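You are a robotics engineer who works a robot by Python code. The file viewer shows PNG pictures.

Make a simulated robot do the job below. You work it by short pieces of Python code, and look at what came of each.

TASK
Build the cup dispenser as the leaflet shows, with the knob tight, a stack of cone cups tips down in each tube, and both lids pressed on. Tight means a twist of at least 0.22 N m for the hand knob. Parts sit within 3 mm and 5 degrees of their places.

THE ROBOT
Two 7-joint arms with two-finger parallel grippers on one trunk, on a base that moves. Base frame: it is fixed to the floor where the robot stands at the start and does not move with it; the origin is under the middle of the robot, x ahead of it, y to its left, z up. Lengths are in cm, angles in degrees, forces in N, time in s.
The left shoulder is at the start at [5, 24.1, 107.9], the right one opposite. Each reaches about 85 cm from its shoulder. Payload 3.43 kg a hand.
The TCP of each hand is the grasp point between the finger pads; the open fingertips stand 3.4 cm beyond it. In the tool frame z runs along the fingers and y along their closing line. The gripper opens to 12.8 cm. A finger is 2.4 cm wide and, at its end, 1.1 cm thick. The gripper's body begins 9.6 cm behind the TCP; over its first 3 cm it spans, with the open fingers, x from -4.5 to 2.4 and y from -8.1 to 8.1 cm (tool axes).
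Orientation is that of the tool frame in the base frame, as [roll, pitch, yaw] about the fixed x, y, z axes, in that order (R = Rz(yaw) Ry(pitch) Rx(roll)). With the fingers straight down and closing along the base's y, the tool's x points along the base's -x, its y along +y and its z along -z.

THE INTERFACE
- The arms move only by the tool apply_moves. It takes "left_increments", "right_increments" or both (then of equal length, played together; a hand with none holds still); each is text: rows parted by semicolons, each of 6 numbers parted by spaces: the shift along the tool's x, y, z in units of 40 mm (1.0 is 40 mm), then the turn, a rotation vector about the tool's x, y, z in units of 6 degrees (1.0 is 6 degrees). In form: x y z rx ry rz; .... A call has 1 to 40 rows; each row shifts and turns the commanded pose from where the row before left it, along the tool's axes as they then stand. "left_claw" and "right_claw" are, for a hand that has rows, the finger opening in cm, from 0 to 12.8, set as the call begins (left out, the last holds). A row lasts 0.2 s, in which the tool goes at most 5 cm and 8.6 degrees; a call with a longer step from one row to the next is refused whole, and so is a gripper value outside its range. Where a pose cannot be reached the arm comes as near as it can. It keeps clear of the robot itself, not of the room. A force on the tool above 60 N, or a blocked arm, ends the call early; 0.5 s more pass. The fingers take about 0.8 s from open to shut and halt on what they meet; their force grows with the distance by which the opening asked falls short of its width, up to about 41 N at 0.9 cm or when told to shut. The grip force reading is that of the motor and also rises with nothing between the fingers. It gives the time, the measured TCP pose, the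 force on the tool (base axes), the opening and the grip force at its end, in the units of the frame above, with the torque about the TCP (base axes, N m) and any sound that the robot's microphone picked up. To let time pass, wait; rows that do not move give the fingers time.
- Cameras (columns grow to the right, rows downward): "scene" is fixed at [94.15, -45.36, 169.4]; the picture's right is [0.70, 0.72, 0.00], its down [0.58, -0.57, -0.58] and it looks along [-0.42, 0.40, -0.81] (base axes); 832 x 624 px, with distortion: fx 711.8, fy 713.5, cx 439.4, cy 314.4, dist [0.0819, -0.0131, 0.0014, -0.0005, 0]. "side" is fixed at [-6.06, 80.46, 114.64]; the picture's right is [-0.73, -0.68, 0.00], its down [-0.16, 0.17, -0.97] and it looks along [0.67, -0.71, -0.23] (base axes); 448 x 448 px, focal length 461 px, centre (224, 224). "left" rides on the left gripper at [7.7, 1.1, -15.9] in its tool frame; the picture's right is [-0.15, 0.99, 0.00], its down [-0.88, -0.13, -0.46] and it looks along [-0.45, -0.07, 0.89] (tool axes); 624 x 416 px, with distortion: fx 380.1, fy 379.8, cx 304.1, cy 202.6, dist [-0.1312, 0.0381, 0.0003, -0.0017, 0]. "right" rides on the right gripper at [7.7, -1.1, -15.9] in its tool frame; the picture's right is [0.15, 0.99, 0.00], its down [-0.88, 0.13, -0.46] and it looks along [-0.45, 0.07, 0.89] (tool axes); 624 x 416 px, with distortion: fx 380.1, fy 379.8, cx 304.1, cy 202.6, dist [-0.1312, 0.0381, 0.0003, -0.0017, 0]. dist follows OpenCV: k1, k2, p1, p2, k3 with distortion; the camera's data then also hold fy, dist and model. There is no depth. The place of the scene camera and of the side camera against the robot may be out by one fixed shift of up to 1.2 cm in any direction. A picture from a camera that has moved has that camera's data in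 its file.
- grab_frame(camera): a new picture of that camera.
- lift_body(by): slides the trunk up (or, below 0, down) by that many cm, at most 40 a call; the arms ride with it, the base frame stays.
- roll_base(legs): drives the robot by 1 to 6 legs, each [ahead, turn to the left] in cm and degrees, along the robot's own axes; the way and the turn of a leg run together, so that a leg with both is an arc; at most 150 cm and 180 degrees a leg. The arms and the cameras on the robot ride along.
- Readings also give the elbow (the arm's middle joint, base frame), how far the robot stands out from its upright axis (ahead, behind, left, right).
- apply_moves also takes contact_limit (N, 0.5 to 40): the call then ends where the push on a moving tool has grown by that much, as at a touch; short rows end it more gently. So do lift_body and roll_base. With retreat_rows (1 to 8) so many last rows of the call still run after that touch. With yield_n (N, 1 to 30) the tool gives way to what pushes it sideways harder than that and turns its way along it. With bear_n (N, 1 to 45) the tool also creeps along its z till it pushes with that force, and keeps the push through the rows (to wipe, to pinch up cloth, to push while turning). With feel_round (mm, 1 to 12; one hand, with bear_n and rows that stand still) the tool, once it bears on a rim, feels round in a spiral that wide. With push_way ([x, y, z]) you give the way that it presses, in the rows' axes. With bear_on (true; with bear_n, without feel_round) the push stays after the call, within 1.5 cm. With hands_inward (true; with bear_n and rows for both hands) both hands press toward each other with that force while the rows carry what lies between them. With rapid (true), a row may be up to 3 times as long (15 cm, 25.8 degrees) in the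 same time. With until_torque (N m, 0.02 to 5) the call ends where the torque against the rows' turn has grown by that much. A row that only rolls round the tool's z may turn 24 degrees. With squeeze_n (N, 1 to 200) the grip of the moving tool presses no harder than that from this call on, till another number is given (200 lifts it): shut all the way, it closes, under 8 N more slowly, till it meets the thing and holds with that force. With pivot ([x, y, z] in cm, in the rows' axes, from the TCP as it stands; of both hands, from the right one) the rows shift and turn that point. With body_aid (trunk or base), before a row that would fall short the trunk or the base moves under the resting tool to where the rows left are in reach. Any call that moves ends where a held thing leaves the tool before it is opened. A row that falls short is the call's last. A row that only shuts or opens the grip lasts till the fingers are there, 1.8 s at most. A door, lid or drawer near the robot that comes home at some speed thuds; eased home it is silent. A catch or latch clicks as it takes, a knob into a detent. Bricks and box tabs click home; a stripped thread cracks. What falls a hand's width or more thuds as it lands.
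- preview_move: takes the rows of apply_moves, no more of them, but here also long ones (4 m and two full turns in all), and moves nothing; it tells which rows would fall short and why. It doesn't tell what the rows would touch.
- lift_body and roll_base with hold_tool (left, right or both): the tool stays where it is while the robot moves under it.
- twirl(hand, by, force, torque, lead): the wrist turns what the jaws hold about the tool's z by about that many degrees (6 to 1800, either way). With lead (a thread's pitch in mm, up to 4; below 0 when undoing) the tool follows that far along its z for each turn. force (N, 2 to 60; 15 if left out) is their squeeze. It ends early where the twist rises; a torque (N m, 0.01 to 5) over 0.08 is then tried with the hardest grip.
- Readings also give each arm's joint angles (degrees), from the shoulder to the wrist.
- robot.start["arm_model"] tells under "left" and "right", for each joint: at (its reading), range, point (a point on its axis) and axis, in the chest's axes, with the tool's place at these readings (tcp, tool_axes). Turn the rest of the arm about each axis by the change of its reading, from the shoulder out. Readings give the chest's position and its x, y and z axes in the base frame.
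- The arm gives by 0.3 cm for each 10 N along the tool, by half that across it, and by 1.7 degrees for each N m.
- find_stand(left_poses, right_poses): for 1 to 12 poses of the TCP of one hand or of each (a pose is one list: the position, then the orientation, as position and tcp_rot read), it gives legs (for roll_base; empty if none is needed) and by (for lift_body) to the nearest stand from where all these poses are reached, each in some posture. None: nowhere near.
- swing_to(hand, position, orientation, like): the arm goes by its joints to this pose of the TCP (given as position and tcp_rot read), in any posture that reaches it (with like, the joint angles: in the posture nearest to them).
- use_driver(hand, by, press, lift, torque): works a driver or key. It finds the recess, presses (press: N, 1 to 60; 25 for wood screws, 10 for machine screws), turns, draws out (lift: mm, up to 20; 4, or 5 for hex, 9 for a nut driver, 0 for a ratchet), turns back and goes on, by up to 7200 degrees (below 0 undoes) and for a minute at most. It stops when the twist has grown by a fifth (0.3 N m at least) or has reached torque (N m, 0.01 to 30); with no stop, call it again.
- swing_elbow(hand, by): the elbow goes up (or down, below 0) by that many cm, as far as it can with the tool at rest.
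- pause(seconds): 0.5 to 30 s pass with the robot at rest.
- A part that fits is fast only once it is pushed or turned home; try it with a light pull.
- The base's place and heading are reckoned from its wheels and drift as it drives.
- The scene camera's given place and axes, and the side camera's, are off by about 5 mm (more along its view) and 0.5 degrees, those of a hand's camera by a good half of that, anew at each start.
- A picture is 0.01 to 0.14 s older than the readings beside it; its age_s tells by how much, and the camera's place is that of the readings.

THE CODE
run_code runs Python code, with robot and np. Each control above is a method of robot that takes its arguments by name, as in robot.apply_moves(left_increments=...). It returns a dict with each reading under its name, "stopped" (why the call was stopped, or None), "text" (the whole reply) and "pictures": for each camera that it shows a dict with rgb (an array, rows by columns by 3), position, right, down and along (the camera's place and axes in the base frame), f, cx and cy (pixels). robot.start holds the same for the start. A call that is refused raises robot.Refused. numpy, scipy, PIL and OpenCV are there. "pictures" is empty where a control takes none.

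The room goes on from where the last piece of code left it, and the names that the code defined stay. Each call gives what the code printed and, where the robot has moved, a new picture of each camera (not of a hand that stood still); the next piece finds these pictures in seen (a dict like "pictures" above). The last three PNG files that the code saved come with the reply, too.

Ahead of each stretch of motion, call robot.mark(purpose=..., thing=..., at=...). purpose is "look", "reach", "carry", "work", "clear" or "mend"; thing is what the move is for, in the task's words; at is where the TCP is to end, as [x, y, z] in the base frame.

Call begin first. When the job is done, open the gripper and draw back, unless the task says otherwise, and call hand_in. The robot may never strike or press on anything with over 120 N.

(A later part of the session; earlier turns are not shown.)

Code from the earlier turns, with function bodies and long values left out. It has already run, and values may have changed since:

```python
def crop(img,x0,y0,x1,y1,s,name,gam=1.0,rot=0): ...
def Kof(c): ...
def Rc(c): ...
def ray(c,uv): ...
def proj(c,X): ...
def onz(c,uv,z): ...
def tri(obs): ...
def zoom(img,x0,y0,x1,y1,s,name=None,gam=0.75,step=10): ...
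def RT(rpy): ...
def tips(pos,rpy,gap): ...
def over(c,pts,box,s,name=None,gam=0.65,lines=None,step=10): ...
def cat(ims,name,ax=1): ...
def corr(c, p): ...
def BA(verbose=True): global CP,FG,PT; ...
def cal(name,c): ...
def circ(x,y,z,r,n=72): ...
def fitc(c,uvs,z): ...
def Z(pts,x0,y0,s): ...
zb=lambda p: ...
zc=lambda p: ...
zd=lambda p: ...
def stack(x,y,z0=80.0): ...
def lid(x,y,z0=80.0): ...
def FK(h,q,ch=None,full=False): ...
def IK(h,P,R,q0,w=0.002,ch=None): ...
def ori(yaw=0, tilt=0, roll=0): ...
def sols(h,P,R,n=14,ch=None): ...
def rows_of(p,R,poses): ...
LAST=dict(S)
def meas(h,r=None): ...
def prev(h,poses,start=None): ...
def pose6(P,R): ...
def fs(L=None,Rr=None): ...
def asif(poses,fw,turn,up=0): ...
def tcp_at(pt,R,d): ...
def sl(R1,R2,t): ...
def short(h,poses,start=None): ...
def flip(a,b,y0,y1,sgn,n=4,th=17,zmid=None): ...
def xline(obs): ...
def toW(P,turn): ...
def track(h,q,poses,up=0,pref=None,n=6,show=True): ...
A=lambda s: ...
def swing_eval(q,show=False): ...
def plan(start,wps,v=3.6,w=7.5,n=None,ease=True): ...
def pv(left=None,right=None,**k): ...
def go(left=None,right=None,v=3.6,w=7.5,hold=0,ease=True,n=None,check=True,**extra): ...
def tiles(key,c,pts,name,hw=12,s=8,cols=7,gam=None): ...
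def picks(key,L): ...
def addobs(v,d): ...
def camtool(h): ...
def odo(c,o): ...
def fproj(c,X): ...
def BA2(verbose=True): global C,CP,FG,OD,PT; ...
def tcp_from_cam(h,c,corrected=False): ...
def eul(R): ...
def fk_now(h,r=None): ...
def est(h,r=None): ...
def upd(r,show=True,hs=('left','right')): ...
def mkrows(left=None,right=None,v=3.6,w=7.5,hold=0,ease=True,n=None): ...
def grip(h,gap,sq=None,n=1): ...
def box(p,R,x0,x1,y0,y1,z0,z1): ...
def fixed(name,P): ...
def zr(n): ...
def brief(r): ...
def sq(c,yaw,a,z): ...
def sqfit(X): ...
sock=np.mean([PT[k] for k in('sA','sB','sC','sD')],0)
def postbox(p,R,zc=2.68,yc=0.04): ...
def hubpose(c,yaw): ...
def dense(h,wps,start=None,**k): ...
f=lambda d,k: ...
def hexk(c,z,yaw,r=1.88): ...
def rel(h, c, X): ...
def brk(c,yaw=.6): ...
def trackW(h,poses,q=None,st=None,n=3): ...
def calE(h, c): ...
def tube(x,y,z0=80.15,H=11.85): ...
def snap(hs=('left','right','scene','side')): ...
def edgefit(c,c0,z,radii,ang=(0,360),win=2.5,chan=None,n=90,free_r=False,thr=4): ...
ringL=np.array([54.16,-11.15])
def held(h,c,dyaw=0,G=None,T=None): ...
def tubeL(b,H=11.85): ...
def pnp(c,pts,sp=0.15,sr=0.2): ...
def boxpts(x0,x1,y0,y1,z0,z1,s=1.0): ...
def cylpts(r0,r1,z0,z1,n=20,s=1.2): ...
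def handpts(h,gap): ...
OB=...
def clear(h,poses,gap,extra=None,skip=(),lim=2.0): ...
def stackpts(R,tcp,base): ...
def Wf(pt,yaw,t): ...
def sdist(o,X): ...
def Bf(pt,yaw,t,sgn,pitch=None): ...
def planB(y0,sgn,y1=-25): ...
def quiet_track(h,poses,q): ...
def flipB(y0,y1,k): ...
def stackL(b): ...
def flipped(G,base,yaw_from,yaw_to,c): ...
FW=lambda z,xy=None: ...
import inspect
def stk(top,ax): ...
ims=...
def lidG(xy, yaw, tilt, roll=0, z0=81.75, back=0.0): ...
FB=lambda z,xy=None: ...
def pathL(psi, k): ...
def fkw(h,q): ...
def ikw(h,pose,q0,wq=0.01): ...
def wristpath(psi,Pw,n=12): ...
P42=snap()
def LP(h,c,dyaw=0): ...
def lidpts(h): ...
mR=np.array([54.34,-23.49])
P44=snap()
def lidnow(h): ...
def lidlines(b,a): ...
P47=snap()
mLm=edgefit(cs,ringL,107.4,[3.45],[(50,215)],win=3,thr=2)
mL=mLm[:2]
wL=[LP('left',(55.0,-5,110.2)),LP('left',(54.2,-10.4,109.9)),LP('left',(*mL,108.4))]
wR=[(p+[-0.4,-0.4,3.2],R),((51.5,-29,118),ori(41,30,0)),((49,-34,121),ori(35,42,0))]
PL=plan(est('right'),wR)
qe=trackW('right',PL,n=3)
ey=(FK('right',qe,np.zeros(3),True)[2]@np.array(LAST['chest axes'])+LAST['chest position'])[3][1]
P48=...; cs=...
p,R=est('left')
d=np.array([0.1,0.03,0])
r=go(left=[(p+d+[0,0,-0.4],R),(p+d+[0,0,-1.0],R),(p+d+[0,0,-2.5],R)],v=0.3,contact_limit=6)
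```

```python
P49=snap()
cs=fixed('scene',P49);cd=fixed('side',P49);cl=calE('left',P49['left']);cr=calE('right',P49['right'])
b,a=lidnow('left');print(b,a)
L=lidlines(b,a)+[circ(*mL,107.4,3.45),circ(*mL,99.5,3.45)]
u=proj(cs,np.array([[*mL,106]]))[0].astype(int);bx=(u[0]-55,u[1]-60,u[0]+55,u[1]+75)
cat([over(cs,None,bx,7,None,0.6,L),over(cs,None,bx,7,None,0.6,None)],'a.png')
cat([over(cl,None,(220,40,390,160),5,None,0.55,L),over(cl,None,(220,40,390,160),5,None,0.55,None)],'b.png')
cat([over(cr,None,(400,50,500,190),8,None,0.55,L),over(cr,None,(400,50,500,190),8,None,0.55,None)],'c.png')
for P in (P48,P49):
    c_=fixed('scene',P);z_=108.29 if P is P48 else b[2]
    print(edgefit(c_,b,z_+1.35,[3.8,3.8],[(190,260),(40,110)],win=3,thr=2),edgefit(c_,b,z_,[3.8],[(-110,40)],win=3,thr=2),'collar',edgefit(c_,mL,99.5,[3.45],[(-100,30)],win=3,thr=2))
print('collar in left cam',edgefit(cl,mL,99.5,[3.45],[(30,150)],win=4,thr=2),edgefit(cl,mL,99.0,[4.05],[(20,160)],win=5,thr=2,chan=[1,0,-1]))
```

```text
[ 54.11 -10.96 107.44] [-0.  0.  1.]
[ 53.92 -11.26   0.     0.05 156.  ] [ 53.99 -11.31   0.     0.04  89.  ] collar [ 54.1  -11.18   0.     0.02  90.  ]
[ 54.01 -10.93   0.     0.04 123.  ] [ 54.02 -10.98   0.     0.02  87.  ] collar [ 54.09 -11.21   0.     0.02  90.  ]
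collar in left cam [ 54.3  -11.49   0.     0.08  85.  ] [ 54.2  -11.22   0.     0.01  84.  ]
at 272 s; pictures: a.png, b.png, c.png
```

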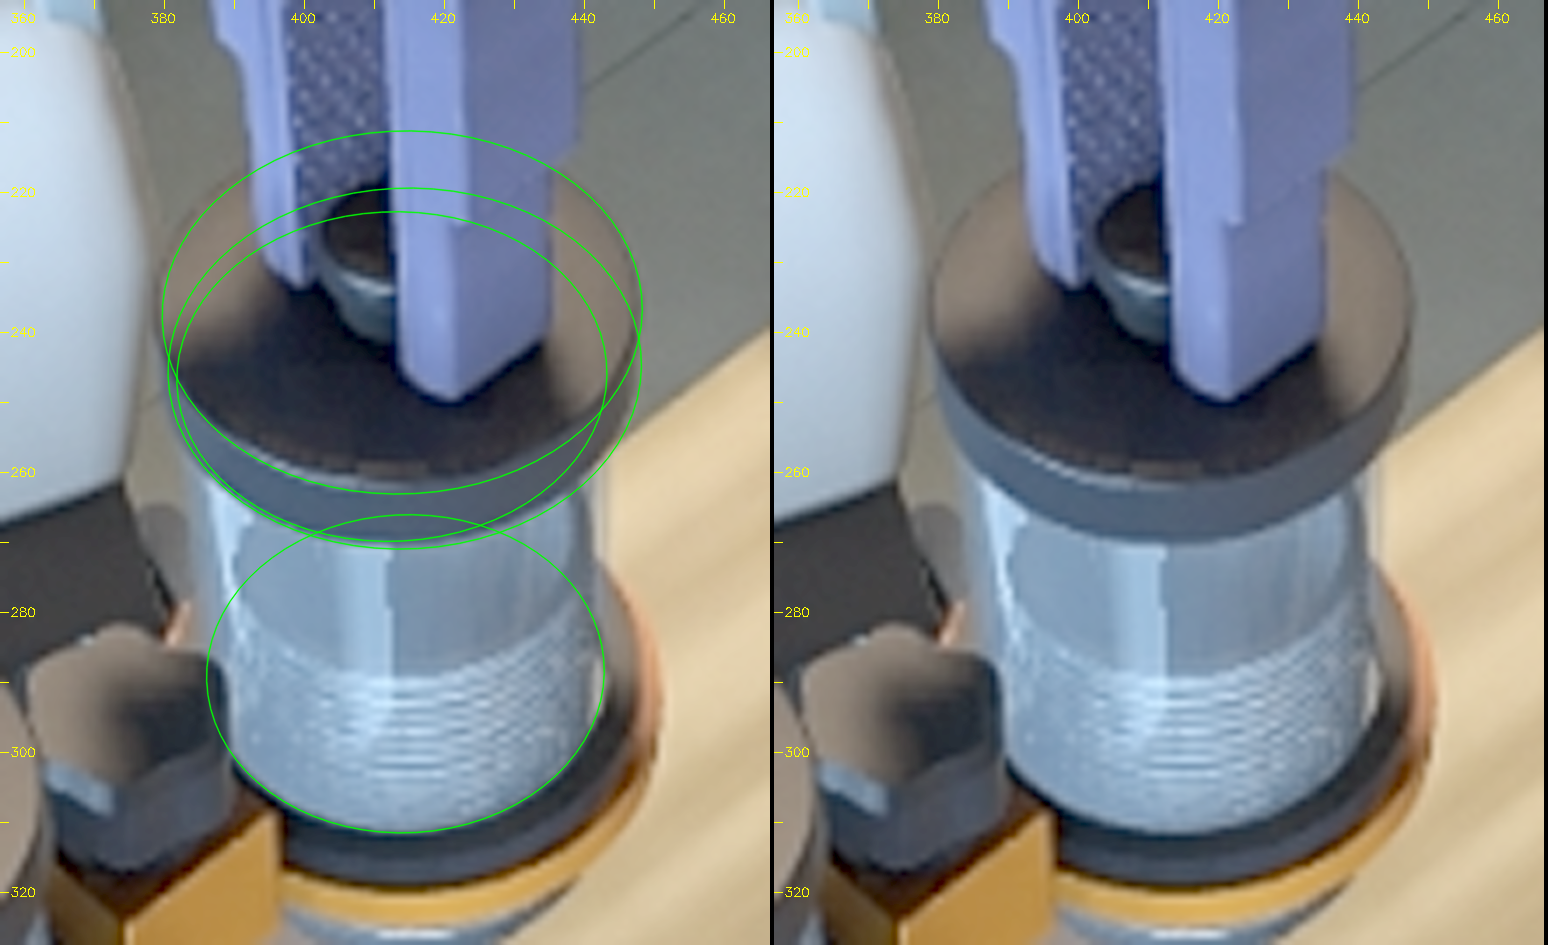

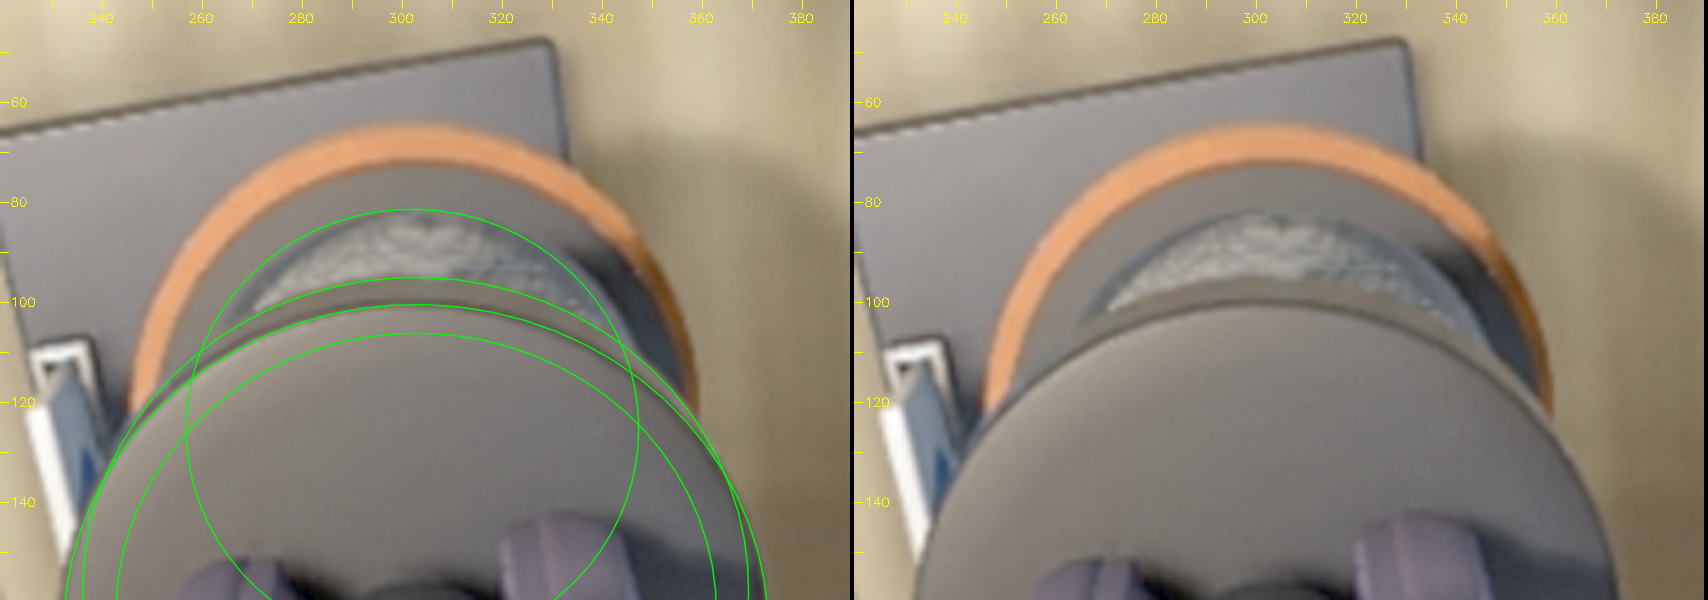

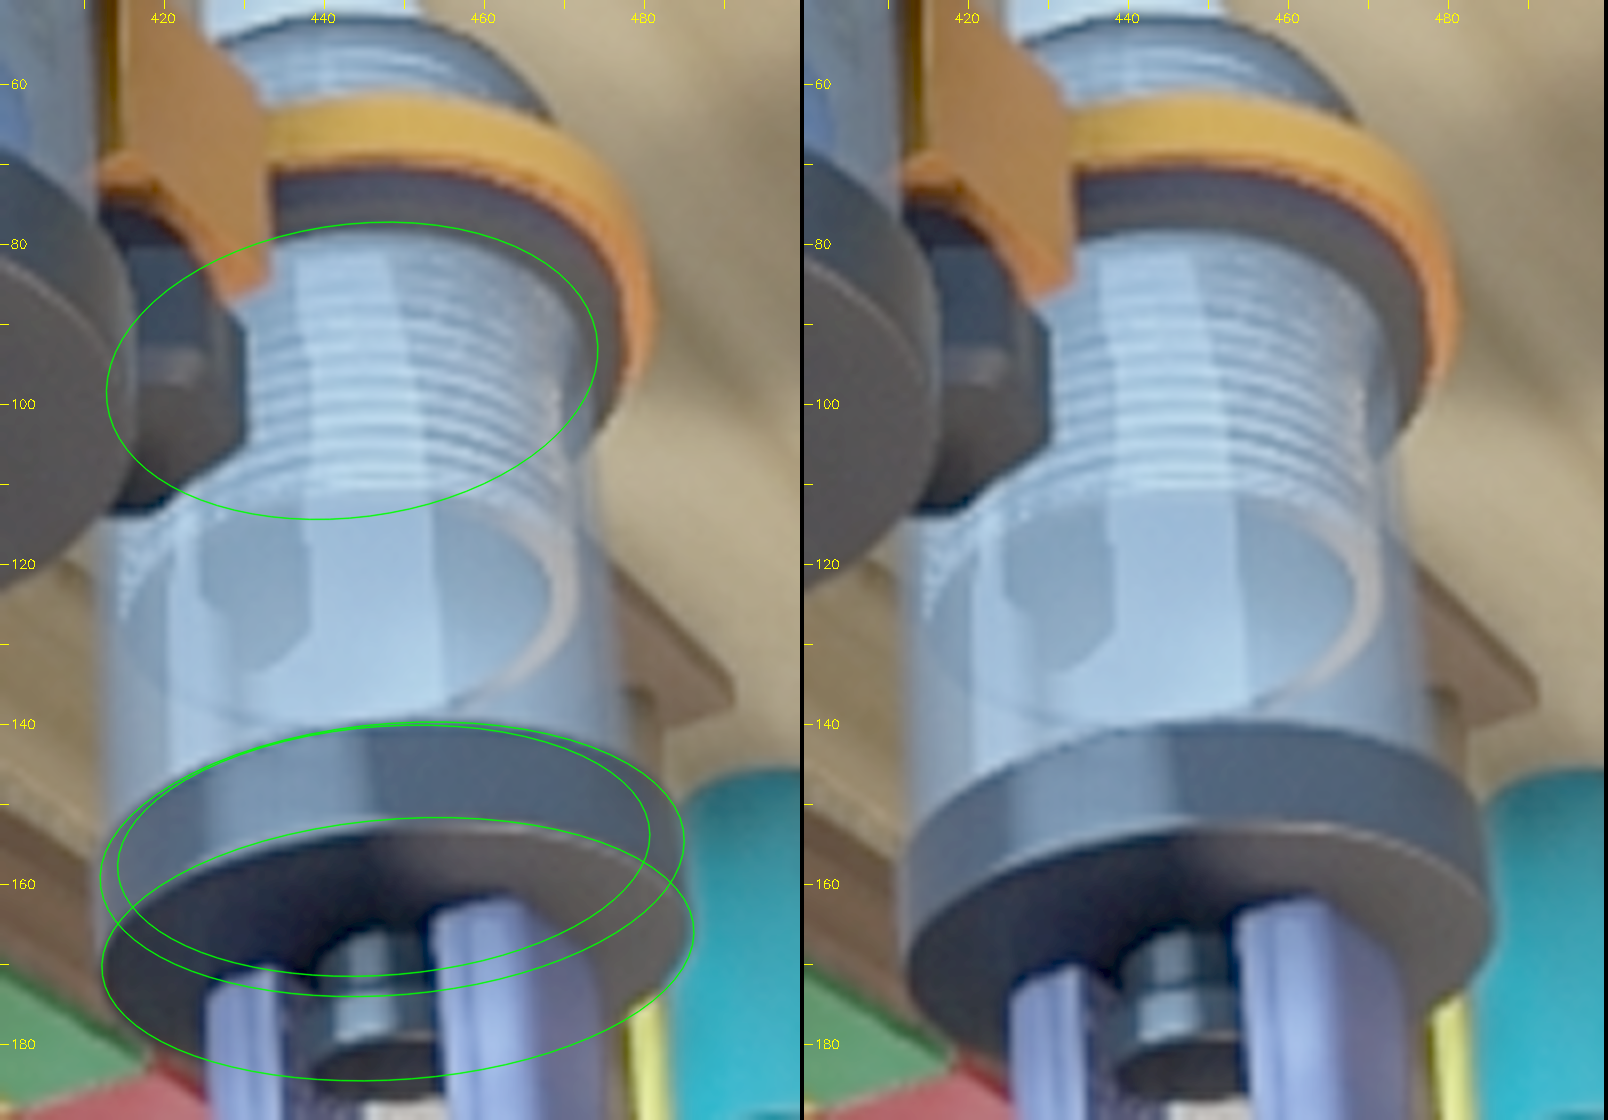

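```python
p,R=est('left');d=np.array([0.02,-0.26,0])
robot.mark(purpose='work',thing='lid for the left tube (set on and press)',at=list(p+d+[0,0,-1.1]))
r=go(left=[(p+d*0.4+[0,0,0.12],R),(p+d+[0,0,0.1],R),(p+d+[0,0,-0.4],R),(p+d+[0,0,-1.7],R)],v=0.18,ease=False,contact_limit=7)
print(lidnow('left'));print([l for l in r['text'].split('\n') if 'sound' in l.lower() or 'heard' in l.lower()])
```

```text
t 275.2 stopped: stopped in row 12 (left hand): the force on the tool changed by as much as was asked; the commanded pose now lies on the row's line, as far along as the tool got
  left [54.05, -11.03, 111.14] [179.8, -0.1, 89.9] F [0.3, 0.7, 1.5] T [0.05, 0.07, 0.03] gap 2.2 gf 40.7 
    q [115.1, 10.9, -98.3, 57.2, 112.4, -100.5, -23.5] elb [40.63, 15.11, 128.42]
(array([ 54.16, -11.28, 106.32]), array([ 0., -0.,  1.]))
['heard: snap']
at 275 s; pictures: scene, left, side
```

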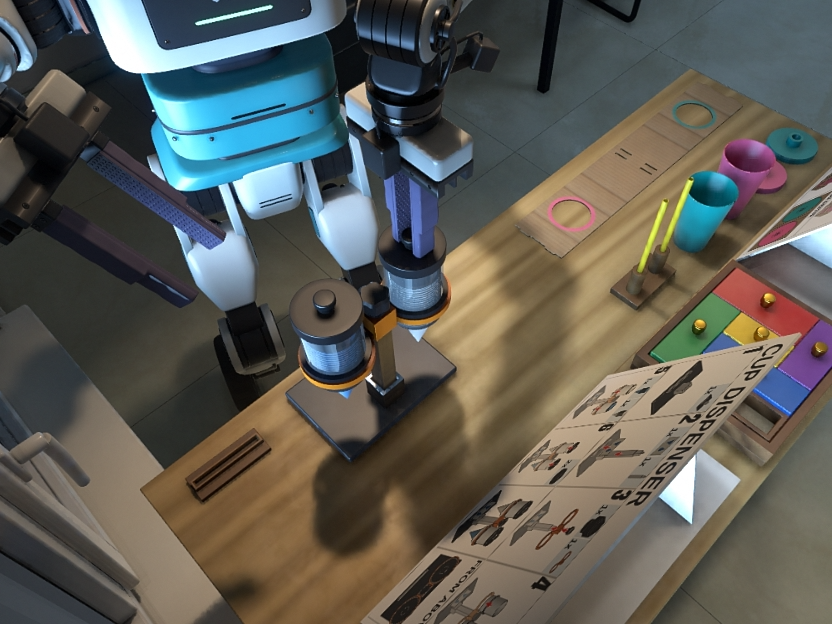

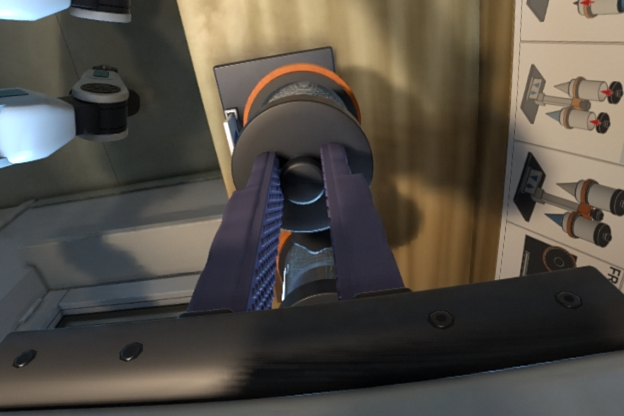

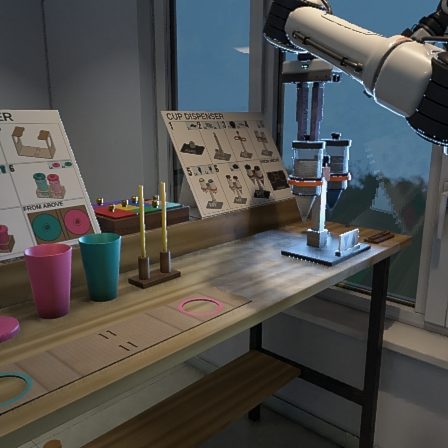

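```python
P50=snap();p,R=est('left')
robot.mark(purpose='work',thing='lid on the left tube (light pull)',at=list(p+[0,0,0.35]))
r=go(left=[(p+[0,0,0.38],R)],v=0.13,hold=2,ease=False,contact_limit=4.5)
print(lidnow('left'));print([l for l in r['text'].split('\n') if 'heard' in l.lower() or 'mean' in l])
P51=snap()
cat([zoom(P['right']['rgb'],400,20,500,190,7,None,0.6) for P in (P50,P51)],'a.png')
```

```text
t 276.3 stopped: None
  left [54.08, -11.31, 111.26] [179.7, 0.0, 89.9] F [-0.6, -0.3, -1.2] T [-0.04, 0.0, -0.02] gap 2.2 gf 40.4 
    q [115.2, 10.8, -98.2, 56.7, 112.4, -100.7, -23.7] elb [40.63, 15.11, 128.42]
(array([ 54.24, -11.44, 106.48]), array([-0., -0.,  1.]))
['left_mean force: [0.59, -0.23, -1.51]', 'right_mean force: [0.19, -0.13, -0.5]']
at 276 s; pictures: scene, side, a.png
```

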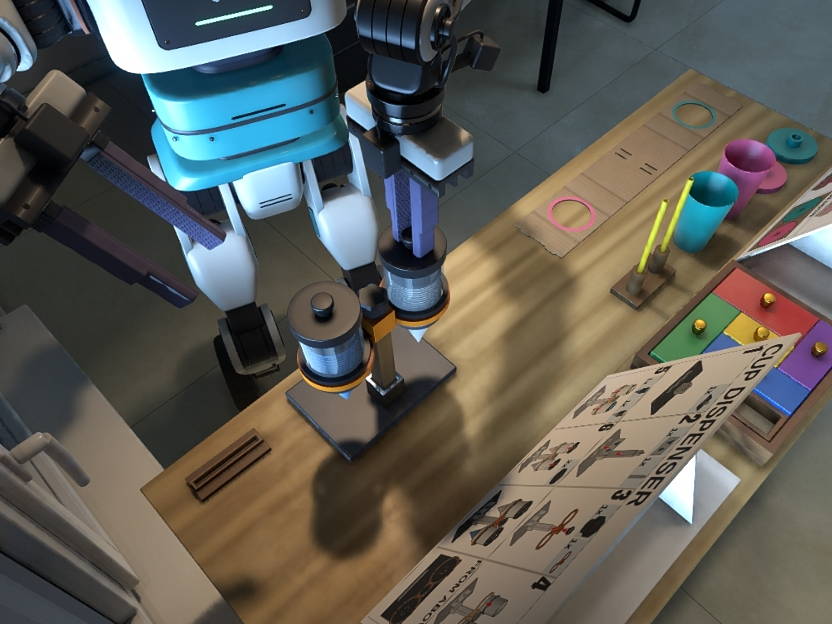

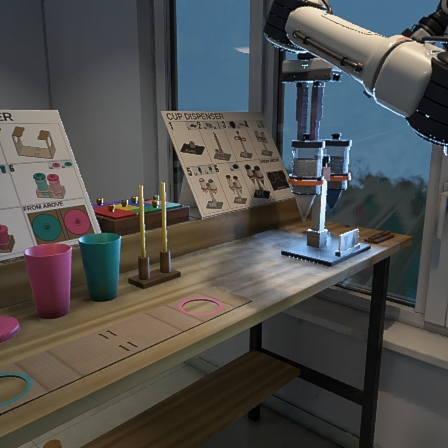

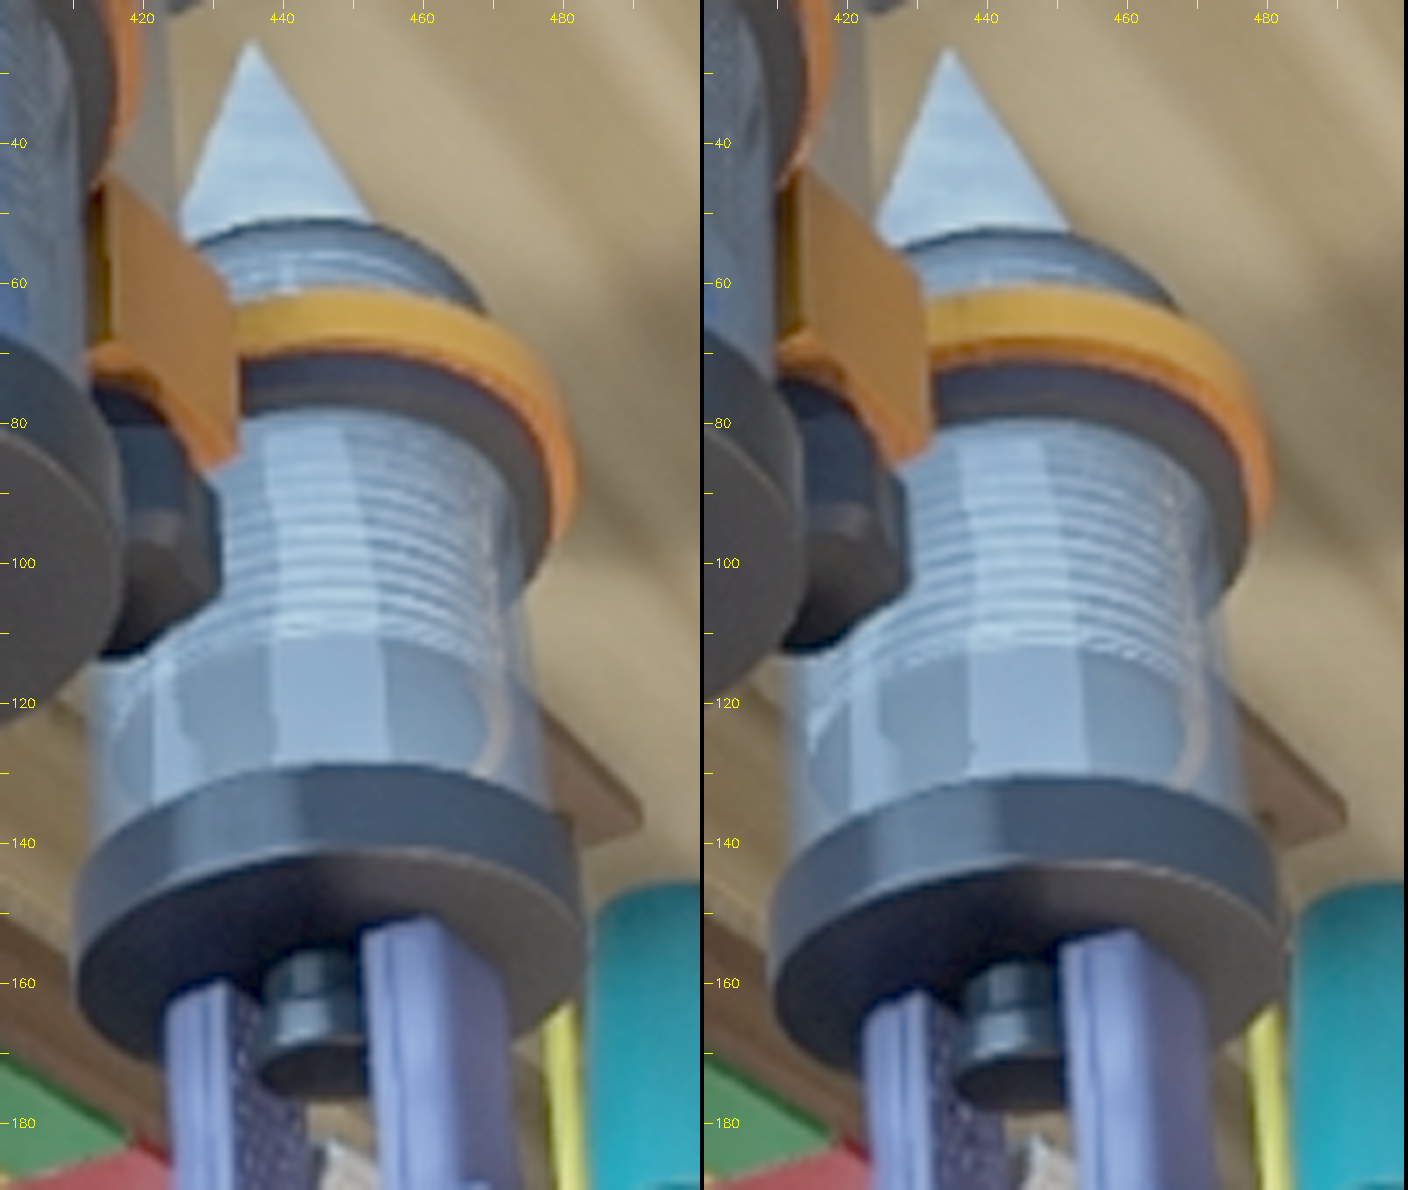

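```python
print(OB['post'],OB['plate'],OB['card'])
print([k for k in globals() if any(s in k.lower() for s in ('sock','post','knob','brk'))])
for k in globals().copy():
    if any(s in k.lower() for s in ('sock','post','knob','brk')) and isinstance(globals()[k],(np.ndarray,list,tuple,float)) and np.size(globals()[k])<14: print(k,globals()[k])
ims=[]
for P in (P42,P47,P50,P51):
    c_=fixed('scene',P)
    print('collars',edgefit(c_,mL,99.5,[3.45],[(-100,30)],win=3,thr=2)[:2],edgefit(c_,mR,99.5,[3.45],[(-90,40)],win=3,thr=2)[:2],'rings',edgefit(c_,mL,97.9,[4.45],[(-70,50)],win=3,thr=2,chan=[1,0,-1])[:2],edgefit(c_,mR,97.9,[4.45],[(-110,10)],win=3,thr=2,chan=[1,0,-1])[:2])
    ims.append(zoom(c_['rgb'],355,275,410,412,8,None,0.6))
cat(ims,'a.png')
```

```text
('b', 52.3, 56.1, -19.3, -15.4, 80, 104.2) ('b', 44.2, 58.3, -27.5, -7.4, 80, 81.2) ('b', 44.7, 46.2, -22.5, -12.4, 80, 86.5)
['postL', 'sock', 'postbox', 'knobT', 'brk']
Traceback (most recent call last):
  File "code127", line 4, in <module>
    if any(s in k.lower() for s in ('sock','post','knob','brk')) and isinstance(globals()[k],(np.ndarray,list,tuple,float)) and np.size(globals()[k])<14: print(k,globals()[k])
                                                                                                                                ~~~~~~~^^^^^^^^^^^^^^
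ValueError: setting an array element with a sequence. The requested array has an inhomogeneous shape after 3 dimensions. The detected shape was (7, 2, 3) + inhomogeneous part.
at 276 s; pictures: none, as the robot has not moved
```

```python
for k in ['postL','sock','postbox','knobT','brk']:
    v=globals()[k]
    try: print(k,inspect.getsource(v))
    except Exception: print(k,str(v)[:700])
ims=[]
for P in (P42,P47,P50,P51):
    c_=fixed('scene',P)
    print('collars',edgefit(c_,mL,99.5,[3.45],[(-100,30)],win=3,thr=2)[:2],edgefit(c_,mR,99.5,[3.45],[(-90,40)],win=3,thr=2)[:2],'rings',edgefit(c_,mL,97.9,[4.45],[(-70,50)],win=3,thr=2,chan=[1,0,-1])[:2],edgefit(c_,mR,97.9,[4.45],[(-110,10)],win=3,thr=2,chan=[1,0,-1])[:2])
    ims.append(zoom(c_['rgb'],355,275,410,412,8,None,0.6))
cat(ims,'a.png')
```

```text
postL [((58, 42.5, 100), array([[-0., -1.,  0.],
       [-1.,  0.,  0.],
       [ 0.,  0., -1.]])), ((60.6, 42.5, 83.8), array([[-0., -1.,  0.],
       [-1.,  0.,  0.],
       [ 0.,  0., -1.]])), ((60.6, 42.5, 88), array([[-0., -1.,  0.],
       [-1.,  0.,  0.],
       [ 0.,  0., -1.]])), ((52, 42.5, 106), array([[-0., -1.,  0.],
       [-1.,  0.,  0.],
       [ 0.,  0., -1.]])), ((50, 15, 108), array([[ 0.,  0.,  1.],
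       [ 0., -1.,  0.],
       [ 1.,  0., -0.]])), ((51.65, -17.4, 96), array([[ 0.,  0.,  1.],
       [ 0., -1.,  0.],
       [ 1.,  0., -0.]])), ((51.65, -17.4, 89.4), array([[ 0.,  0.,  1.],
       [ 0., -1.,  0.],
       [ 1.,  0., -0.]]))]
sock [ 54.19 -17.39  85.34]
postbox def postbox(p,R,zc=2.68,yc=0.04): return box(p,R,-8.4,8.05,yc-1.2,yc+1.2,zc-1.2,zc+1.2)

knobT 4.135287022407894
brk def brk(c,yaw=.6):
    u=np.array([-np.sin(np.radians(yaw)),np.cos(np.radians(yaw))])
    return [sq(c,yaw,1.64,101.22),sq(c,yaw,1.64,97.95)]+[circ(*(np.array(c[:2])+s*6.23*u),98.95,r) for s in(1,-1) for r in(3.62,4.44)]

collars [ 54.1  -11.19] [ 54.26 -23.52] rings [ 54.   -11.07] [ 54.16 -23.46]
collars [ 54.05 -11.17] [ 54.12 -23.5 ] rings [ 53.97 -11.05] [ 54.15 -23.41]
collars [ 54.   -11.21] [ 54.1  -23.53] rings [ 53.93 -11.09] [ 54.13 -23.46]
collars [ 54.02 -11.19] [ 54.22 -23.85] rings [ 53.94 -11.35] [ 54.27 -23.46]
at 276 s; pictures: a.png
```

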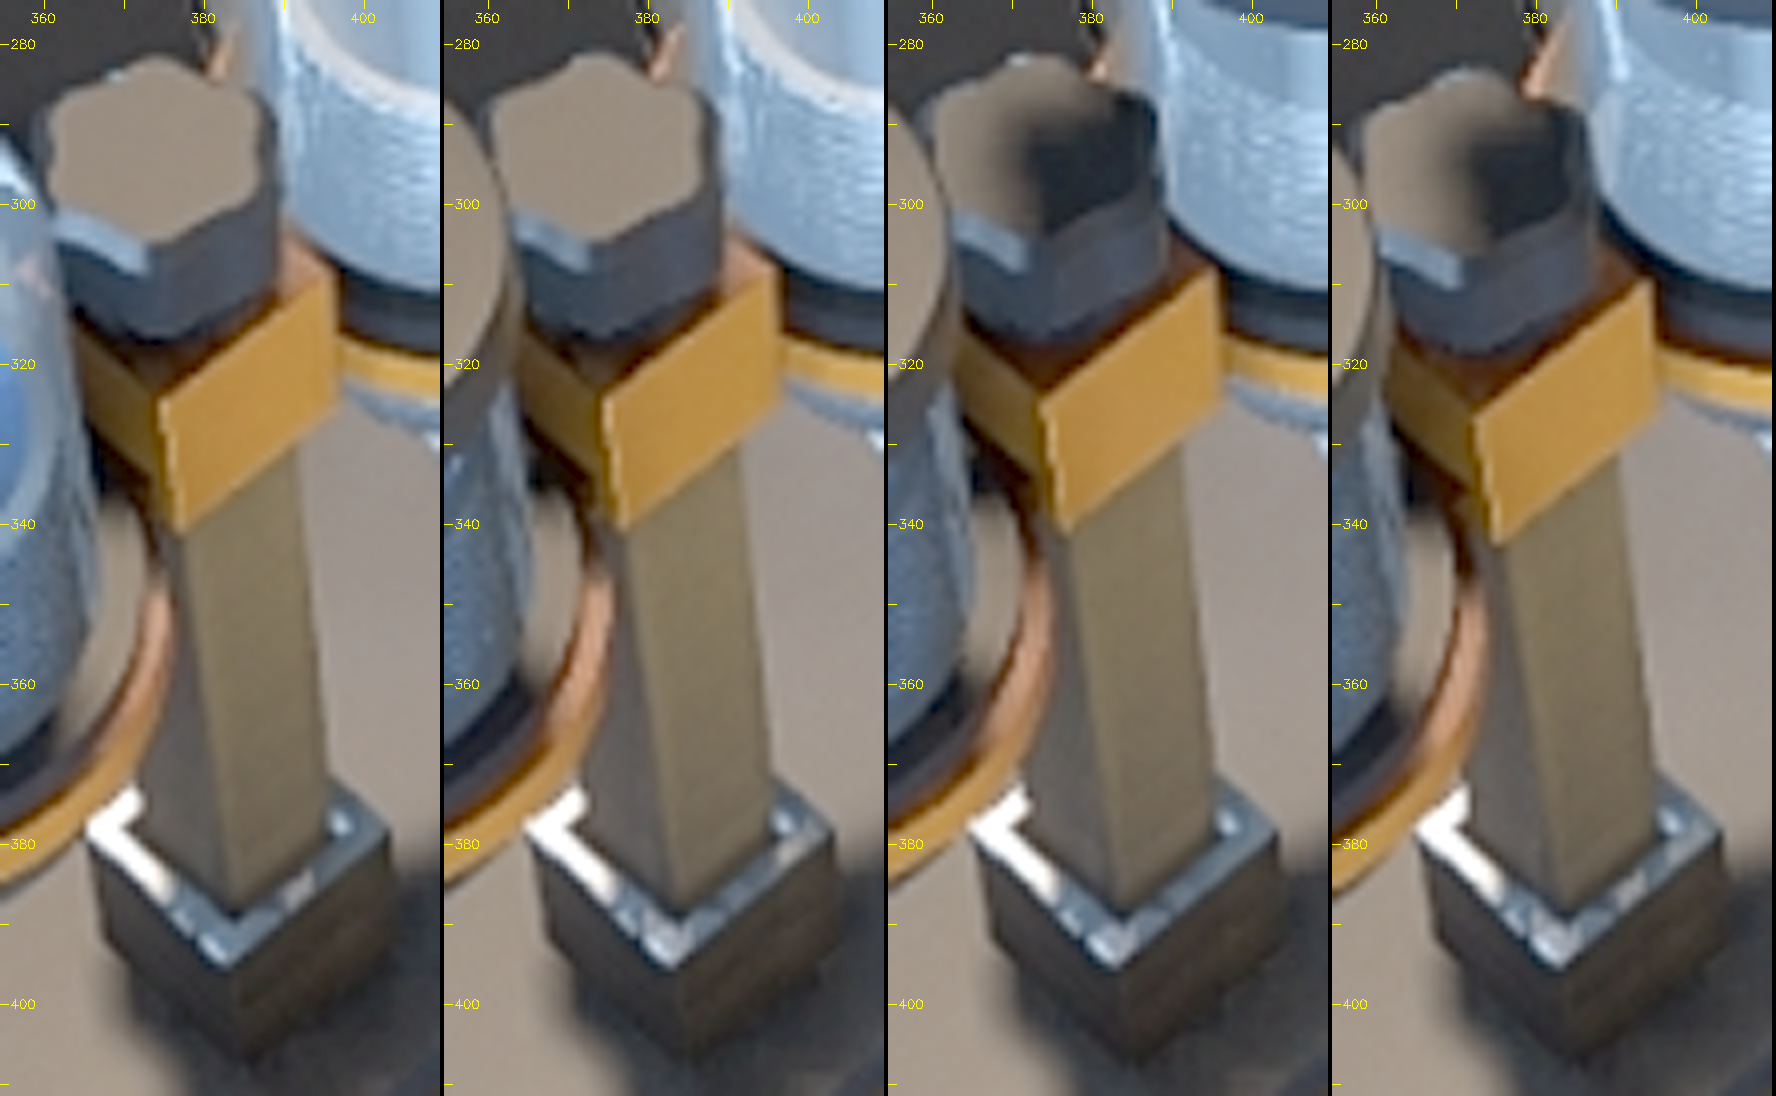

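```python
p,R=est('left')
robot.mark(purpose='work',thing='lid on the left tube (press home)',at=list(p+[-0.04,0.08,-0.2]))
r=go(left=[(p+[-0.04,0.08,-0.25],R),(p+[-0.04,0.08,-1.0],R)],v=0.15,ease=False,contact_limit=10)
print(lidnow('left'));print([l for l in r['text'].split('\n') if 'heard' in l.lower() or 'mean' in l])
P52=snap();c_=fixed('scene',P52)
print('collars',edgefit(c_,mL,99.5,[3.45],[(-100,30)],win=3,thr=2)[:2],edgefit(c_,mR,99.5,[3.45],[(-90,40)],win=3,thr=2)[:2])
```

```text
t 278.3 stopped: stopped in row 7 (left hand): the force on the tool changed by as much as was asked; the commanded pose now lies on the row's line, as far along as the tool got
  left [53.98, -11.15, 111.06] [179.8, 0.0, 89.9] F [-0.7, 0.5, 0.8] T [0.06, 0.06, 0.02] gap 2.2 gf 40.7 
    q [114.9, 11.0, -97.9, 57.4, 112.1, -100.7, -23.3] elb [40.61, 14.94, 128.49]
(array([ 54.09, -11.34, 106.26]), array([ 0., -0.,  1.]))
[]
collars [ 53.96 -11.2 ] [ 54.13 -23.52]
at 278 s; pictures: scene, side
```

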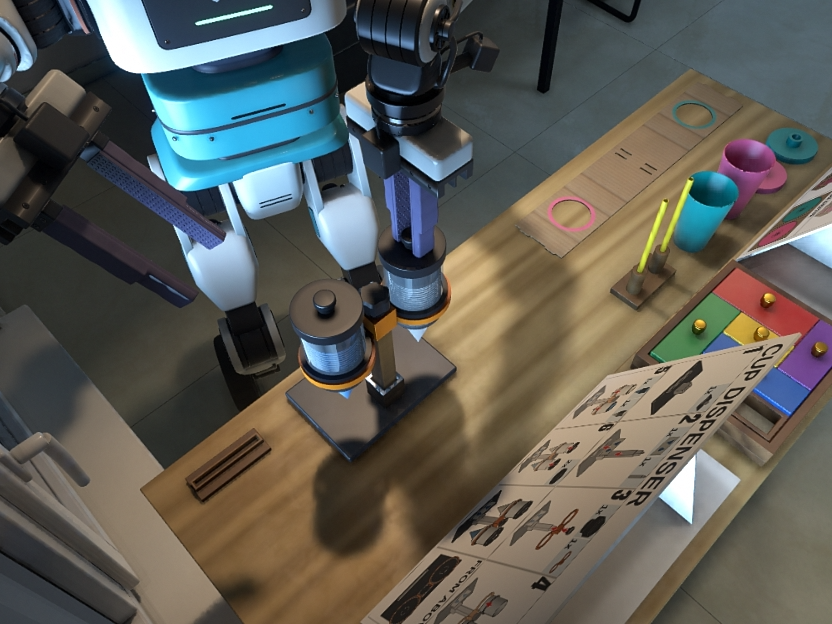

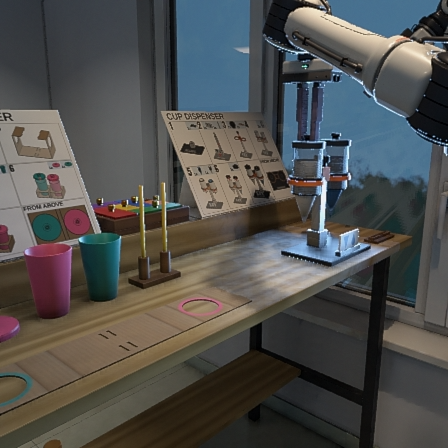

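```python
p,R=est('left')
wL=[(p+[0,0,3.6],R),((51.5,-4,118.5),ori(-80,14,0)),((47,4,121),ori(-65,32,0))]
print(dense('left',wL));PL=plan((p,R),wL);clear('left',PL,5.5,skip=('white','blue','lidL','lidLk'),lim=4)
robot.mark(purpose='clear',thing='lid on the left tube',at=[47,4,121])
r=robot.apply_moves(left_increments=zr(2),left_claw=5.5);upd(r,True,['left'])
r=go(left=wL,v=2.8,w=6)
P53=snap()
```

```text
9 rows: every row is in reach
   close: [((1.5, 0), ('fing', 'tubeL'))]
t 279.2 stopped: None
  left [54.02, -11.2, 111.23] [179.8, 0.0, 89.9] F [0.2, 0.5, 2.0] T [-0.02, 0.0, 0.0] gap 5.51 gf 0.1 
    q [114.9, 11.0, -97.8, 57.5, 112.1, -100.6, -23.1] elb [40.61, 14.94, 128.49]
t 281.9 stopped: None
  left [47.02, 3.94, 120.94] [179.8, 32.0, 114.8] F [0.3, 0.6, 0.3] T [-0.02, 0.02, 0.02] gap 5.51 gf 0.0 
    q [128.1, 60.0, -86.2, 109.0, 115.9, -85.7, 11.4] elb [34.48, 40.53, 126.09]
at 282 s; pictures: scene, left, side
```

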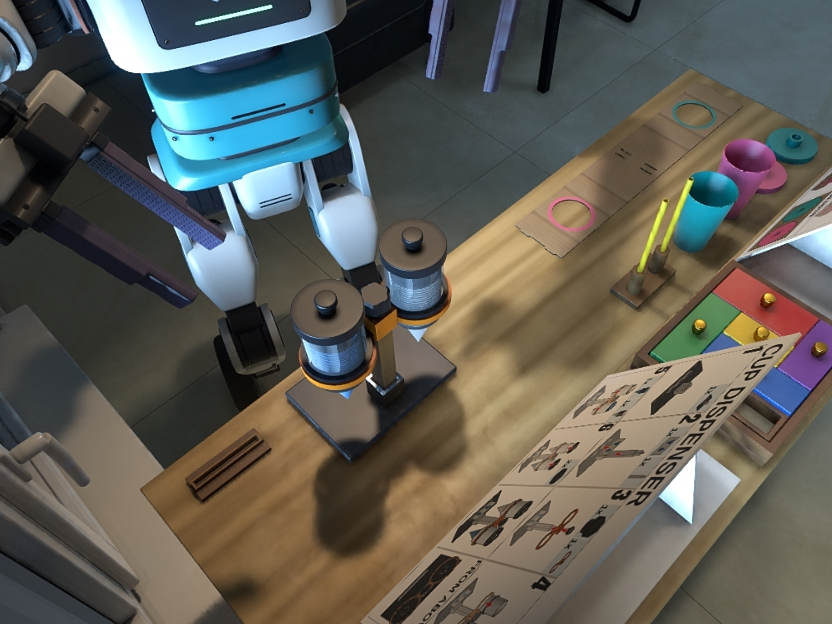

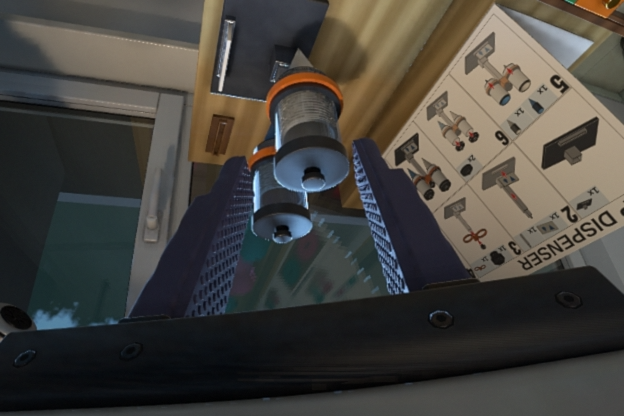

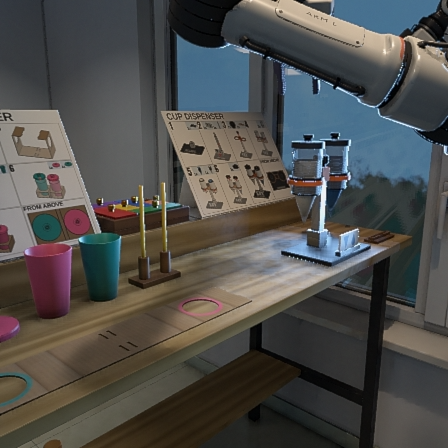

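```python
cs=fixed('scene',P53);cd=fixed('side',P53)
cL=edgefit(cs,mL,99.5,[3.45],[(-100,30)],win=3,thr=2)[:2];cR=edgefit(cs,mR,99.5,[3.45],[(-90,40)],win=3,thr=2)[:2]
tL=edgefit(cs,mL,107.7,[3.8],[(50,240)],win=3,thr=2)[:2];tR=edgefit(cs,mR,107.7,[3.8],[(70,250)],win=3,thr=2)[:2]
print('collars',cL,cR,'mid',(cL+cR)/2,'lids',tL,tR,'mid',(tL+tR)/2,'socket',sock)
cat([zoom(cs['rgb'],275,205,470,470,4,None,0.65),zoom(cd['rgb'],270,120,380,275,7,None,0.7)],'a.png')
# leaflet as seen upright by the hand cameras
im=P48['right']['rgb'][0:290,60:400][::-1,::-1];im2=P44['left']['rgb'][40:330,470:624];im2=np.rot90(im2,1)
cat([zoom(np.ascontiguousarray(im),0,0,340,290,4,None,0.5,step=1000),zoom(np.ascontiguousarray(im2),0,0,290,154,4,None,0.6,step=1000)],'b.png',0)
cat([zoom(np.ascontiguousarray(P53['left']['rgb'][0:260,190:380][::-1,::-1]),0,0,190,260,4,None,0.6,step=1000),zoom(np.ascontiguousarray(P53['right']['rgb'][0:200,310:500][::-1,::-1]),0,0,190,200,5,None,0.6,step=1000)],'c.png')
```

```text
collars [ 54.01 -11.17] [ 54.24 -23.55] mid [ 54.12 -17.36] lids [ 54.24 -11.26] [ 54.19 -23.58] mid [ 54.21 -17.42] socket [ 54.19 -17.39  85.34]
at 282 s; pictures: a.png, b.png, c.png
```

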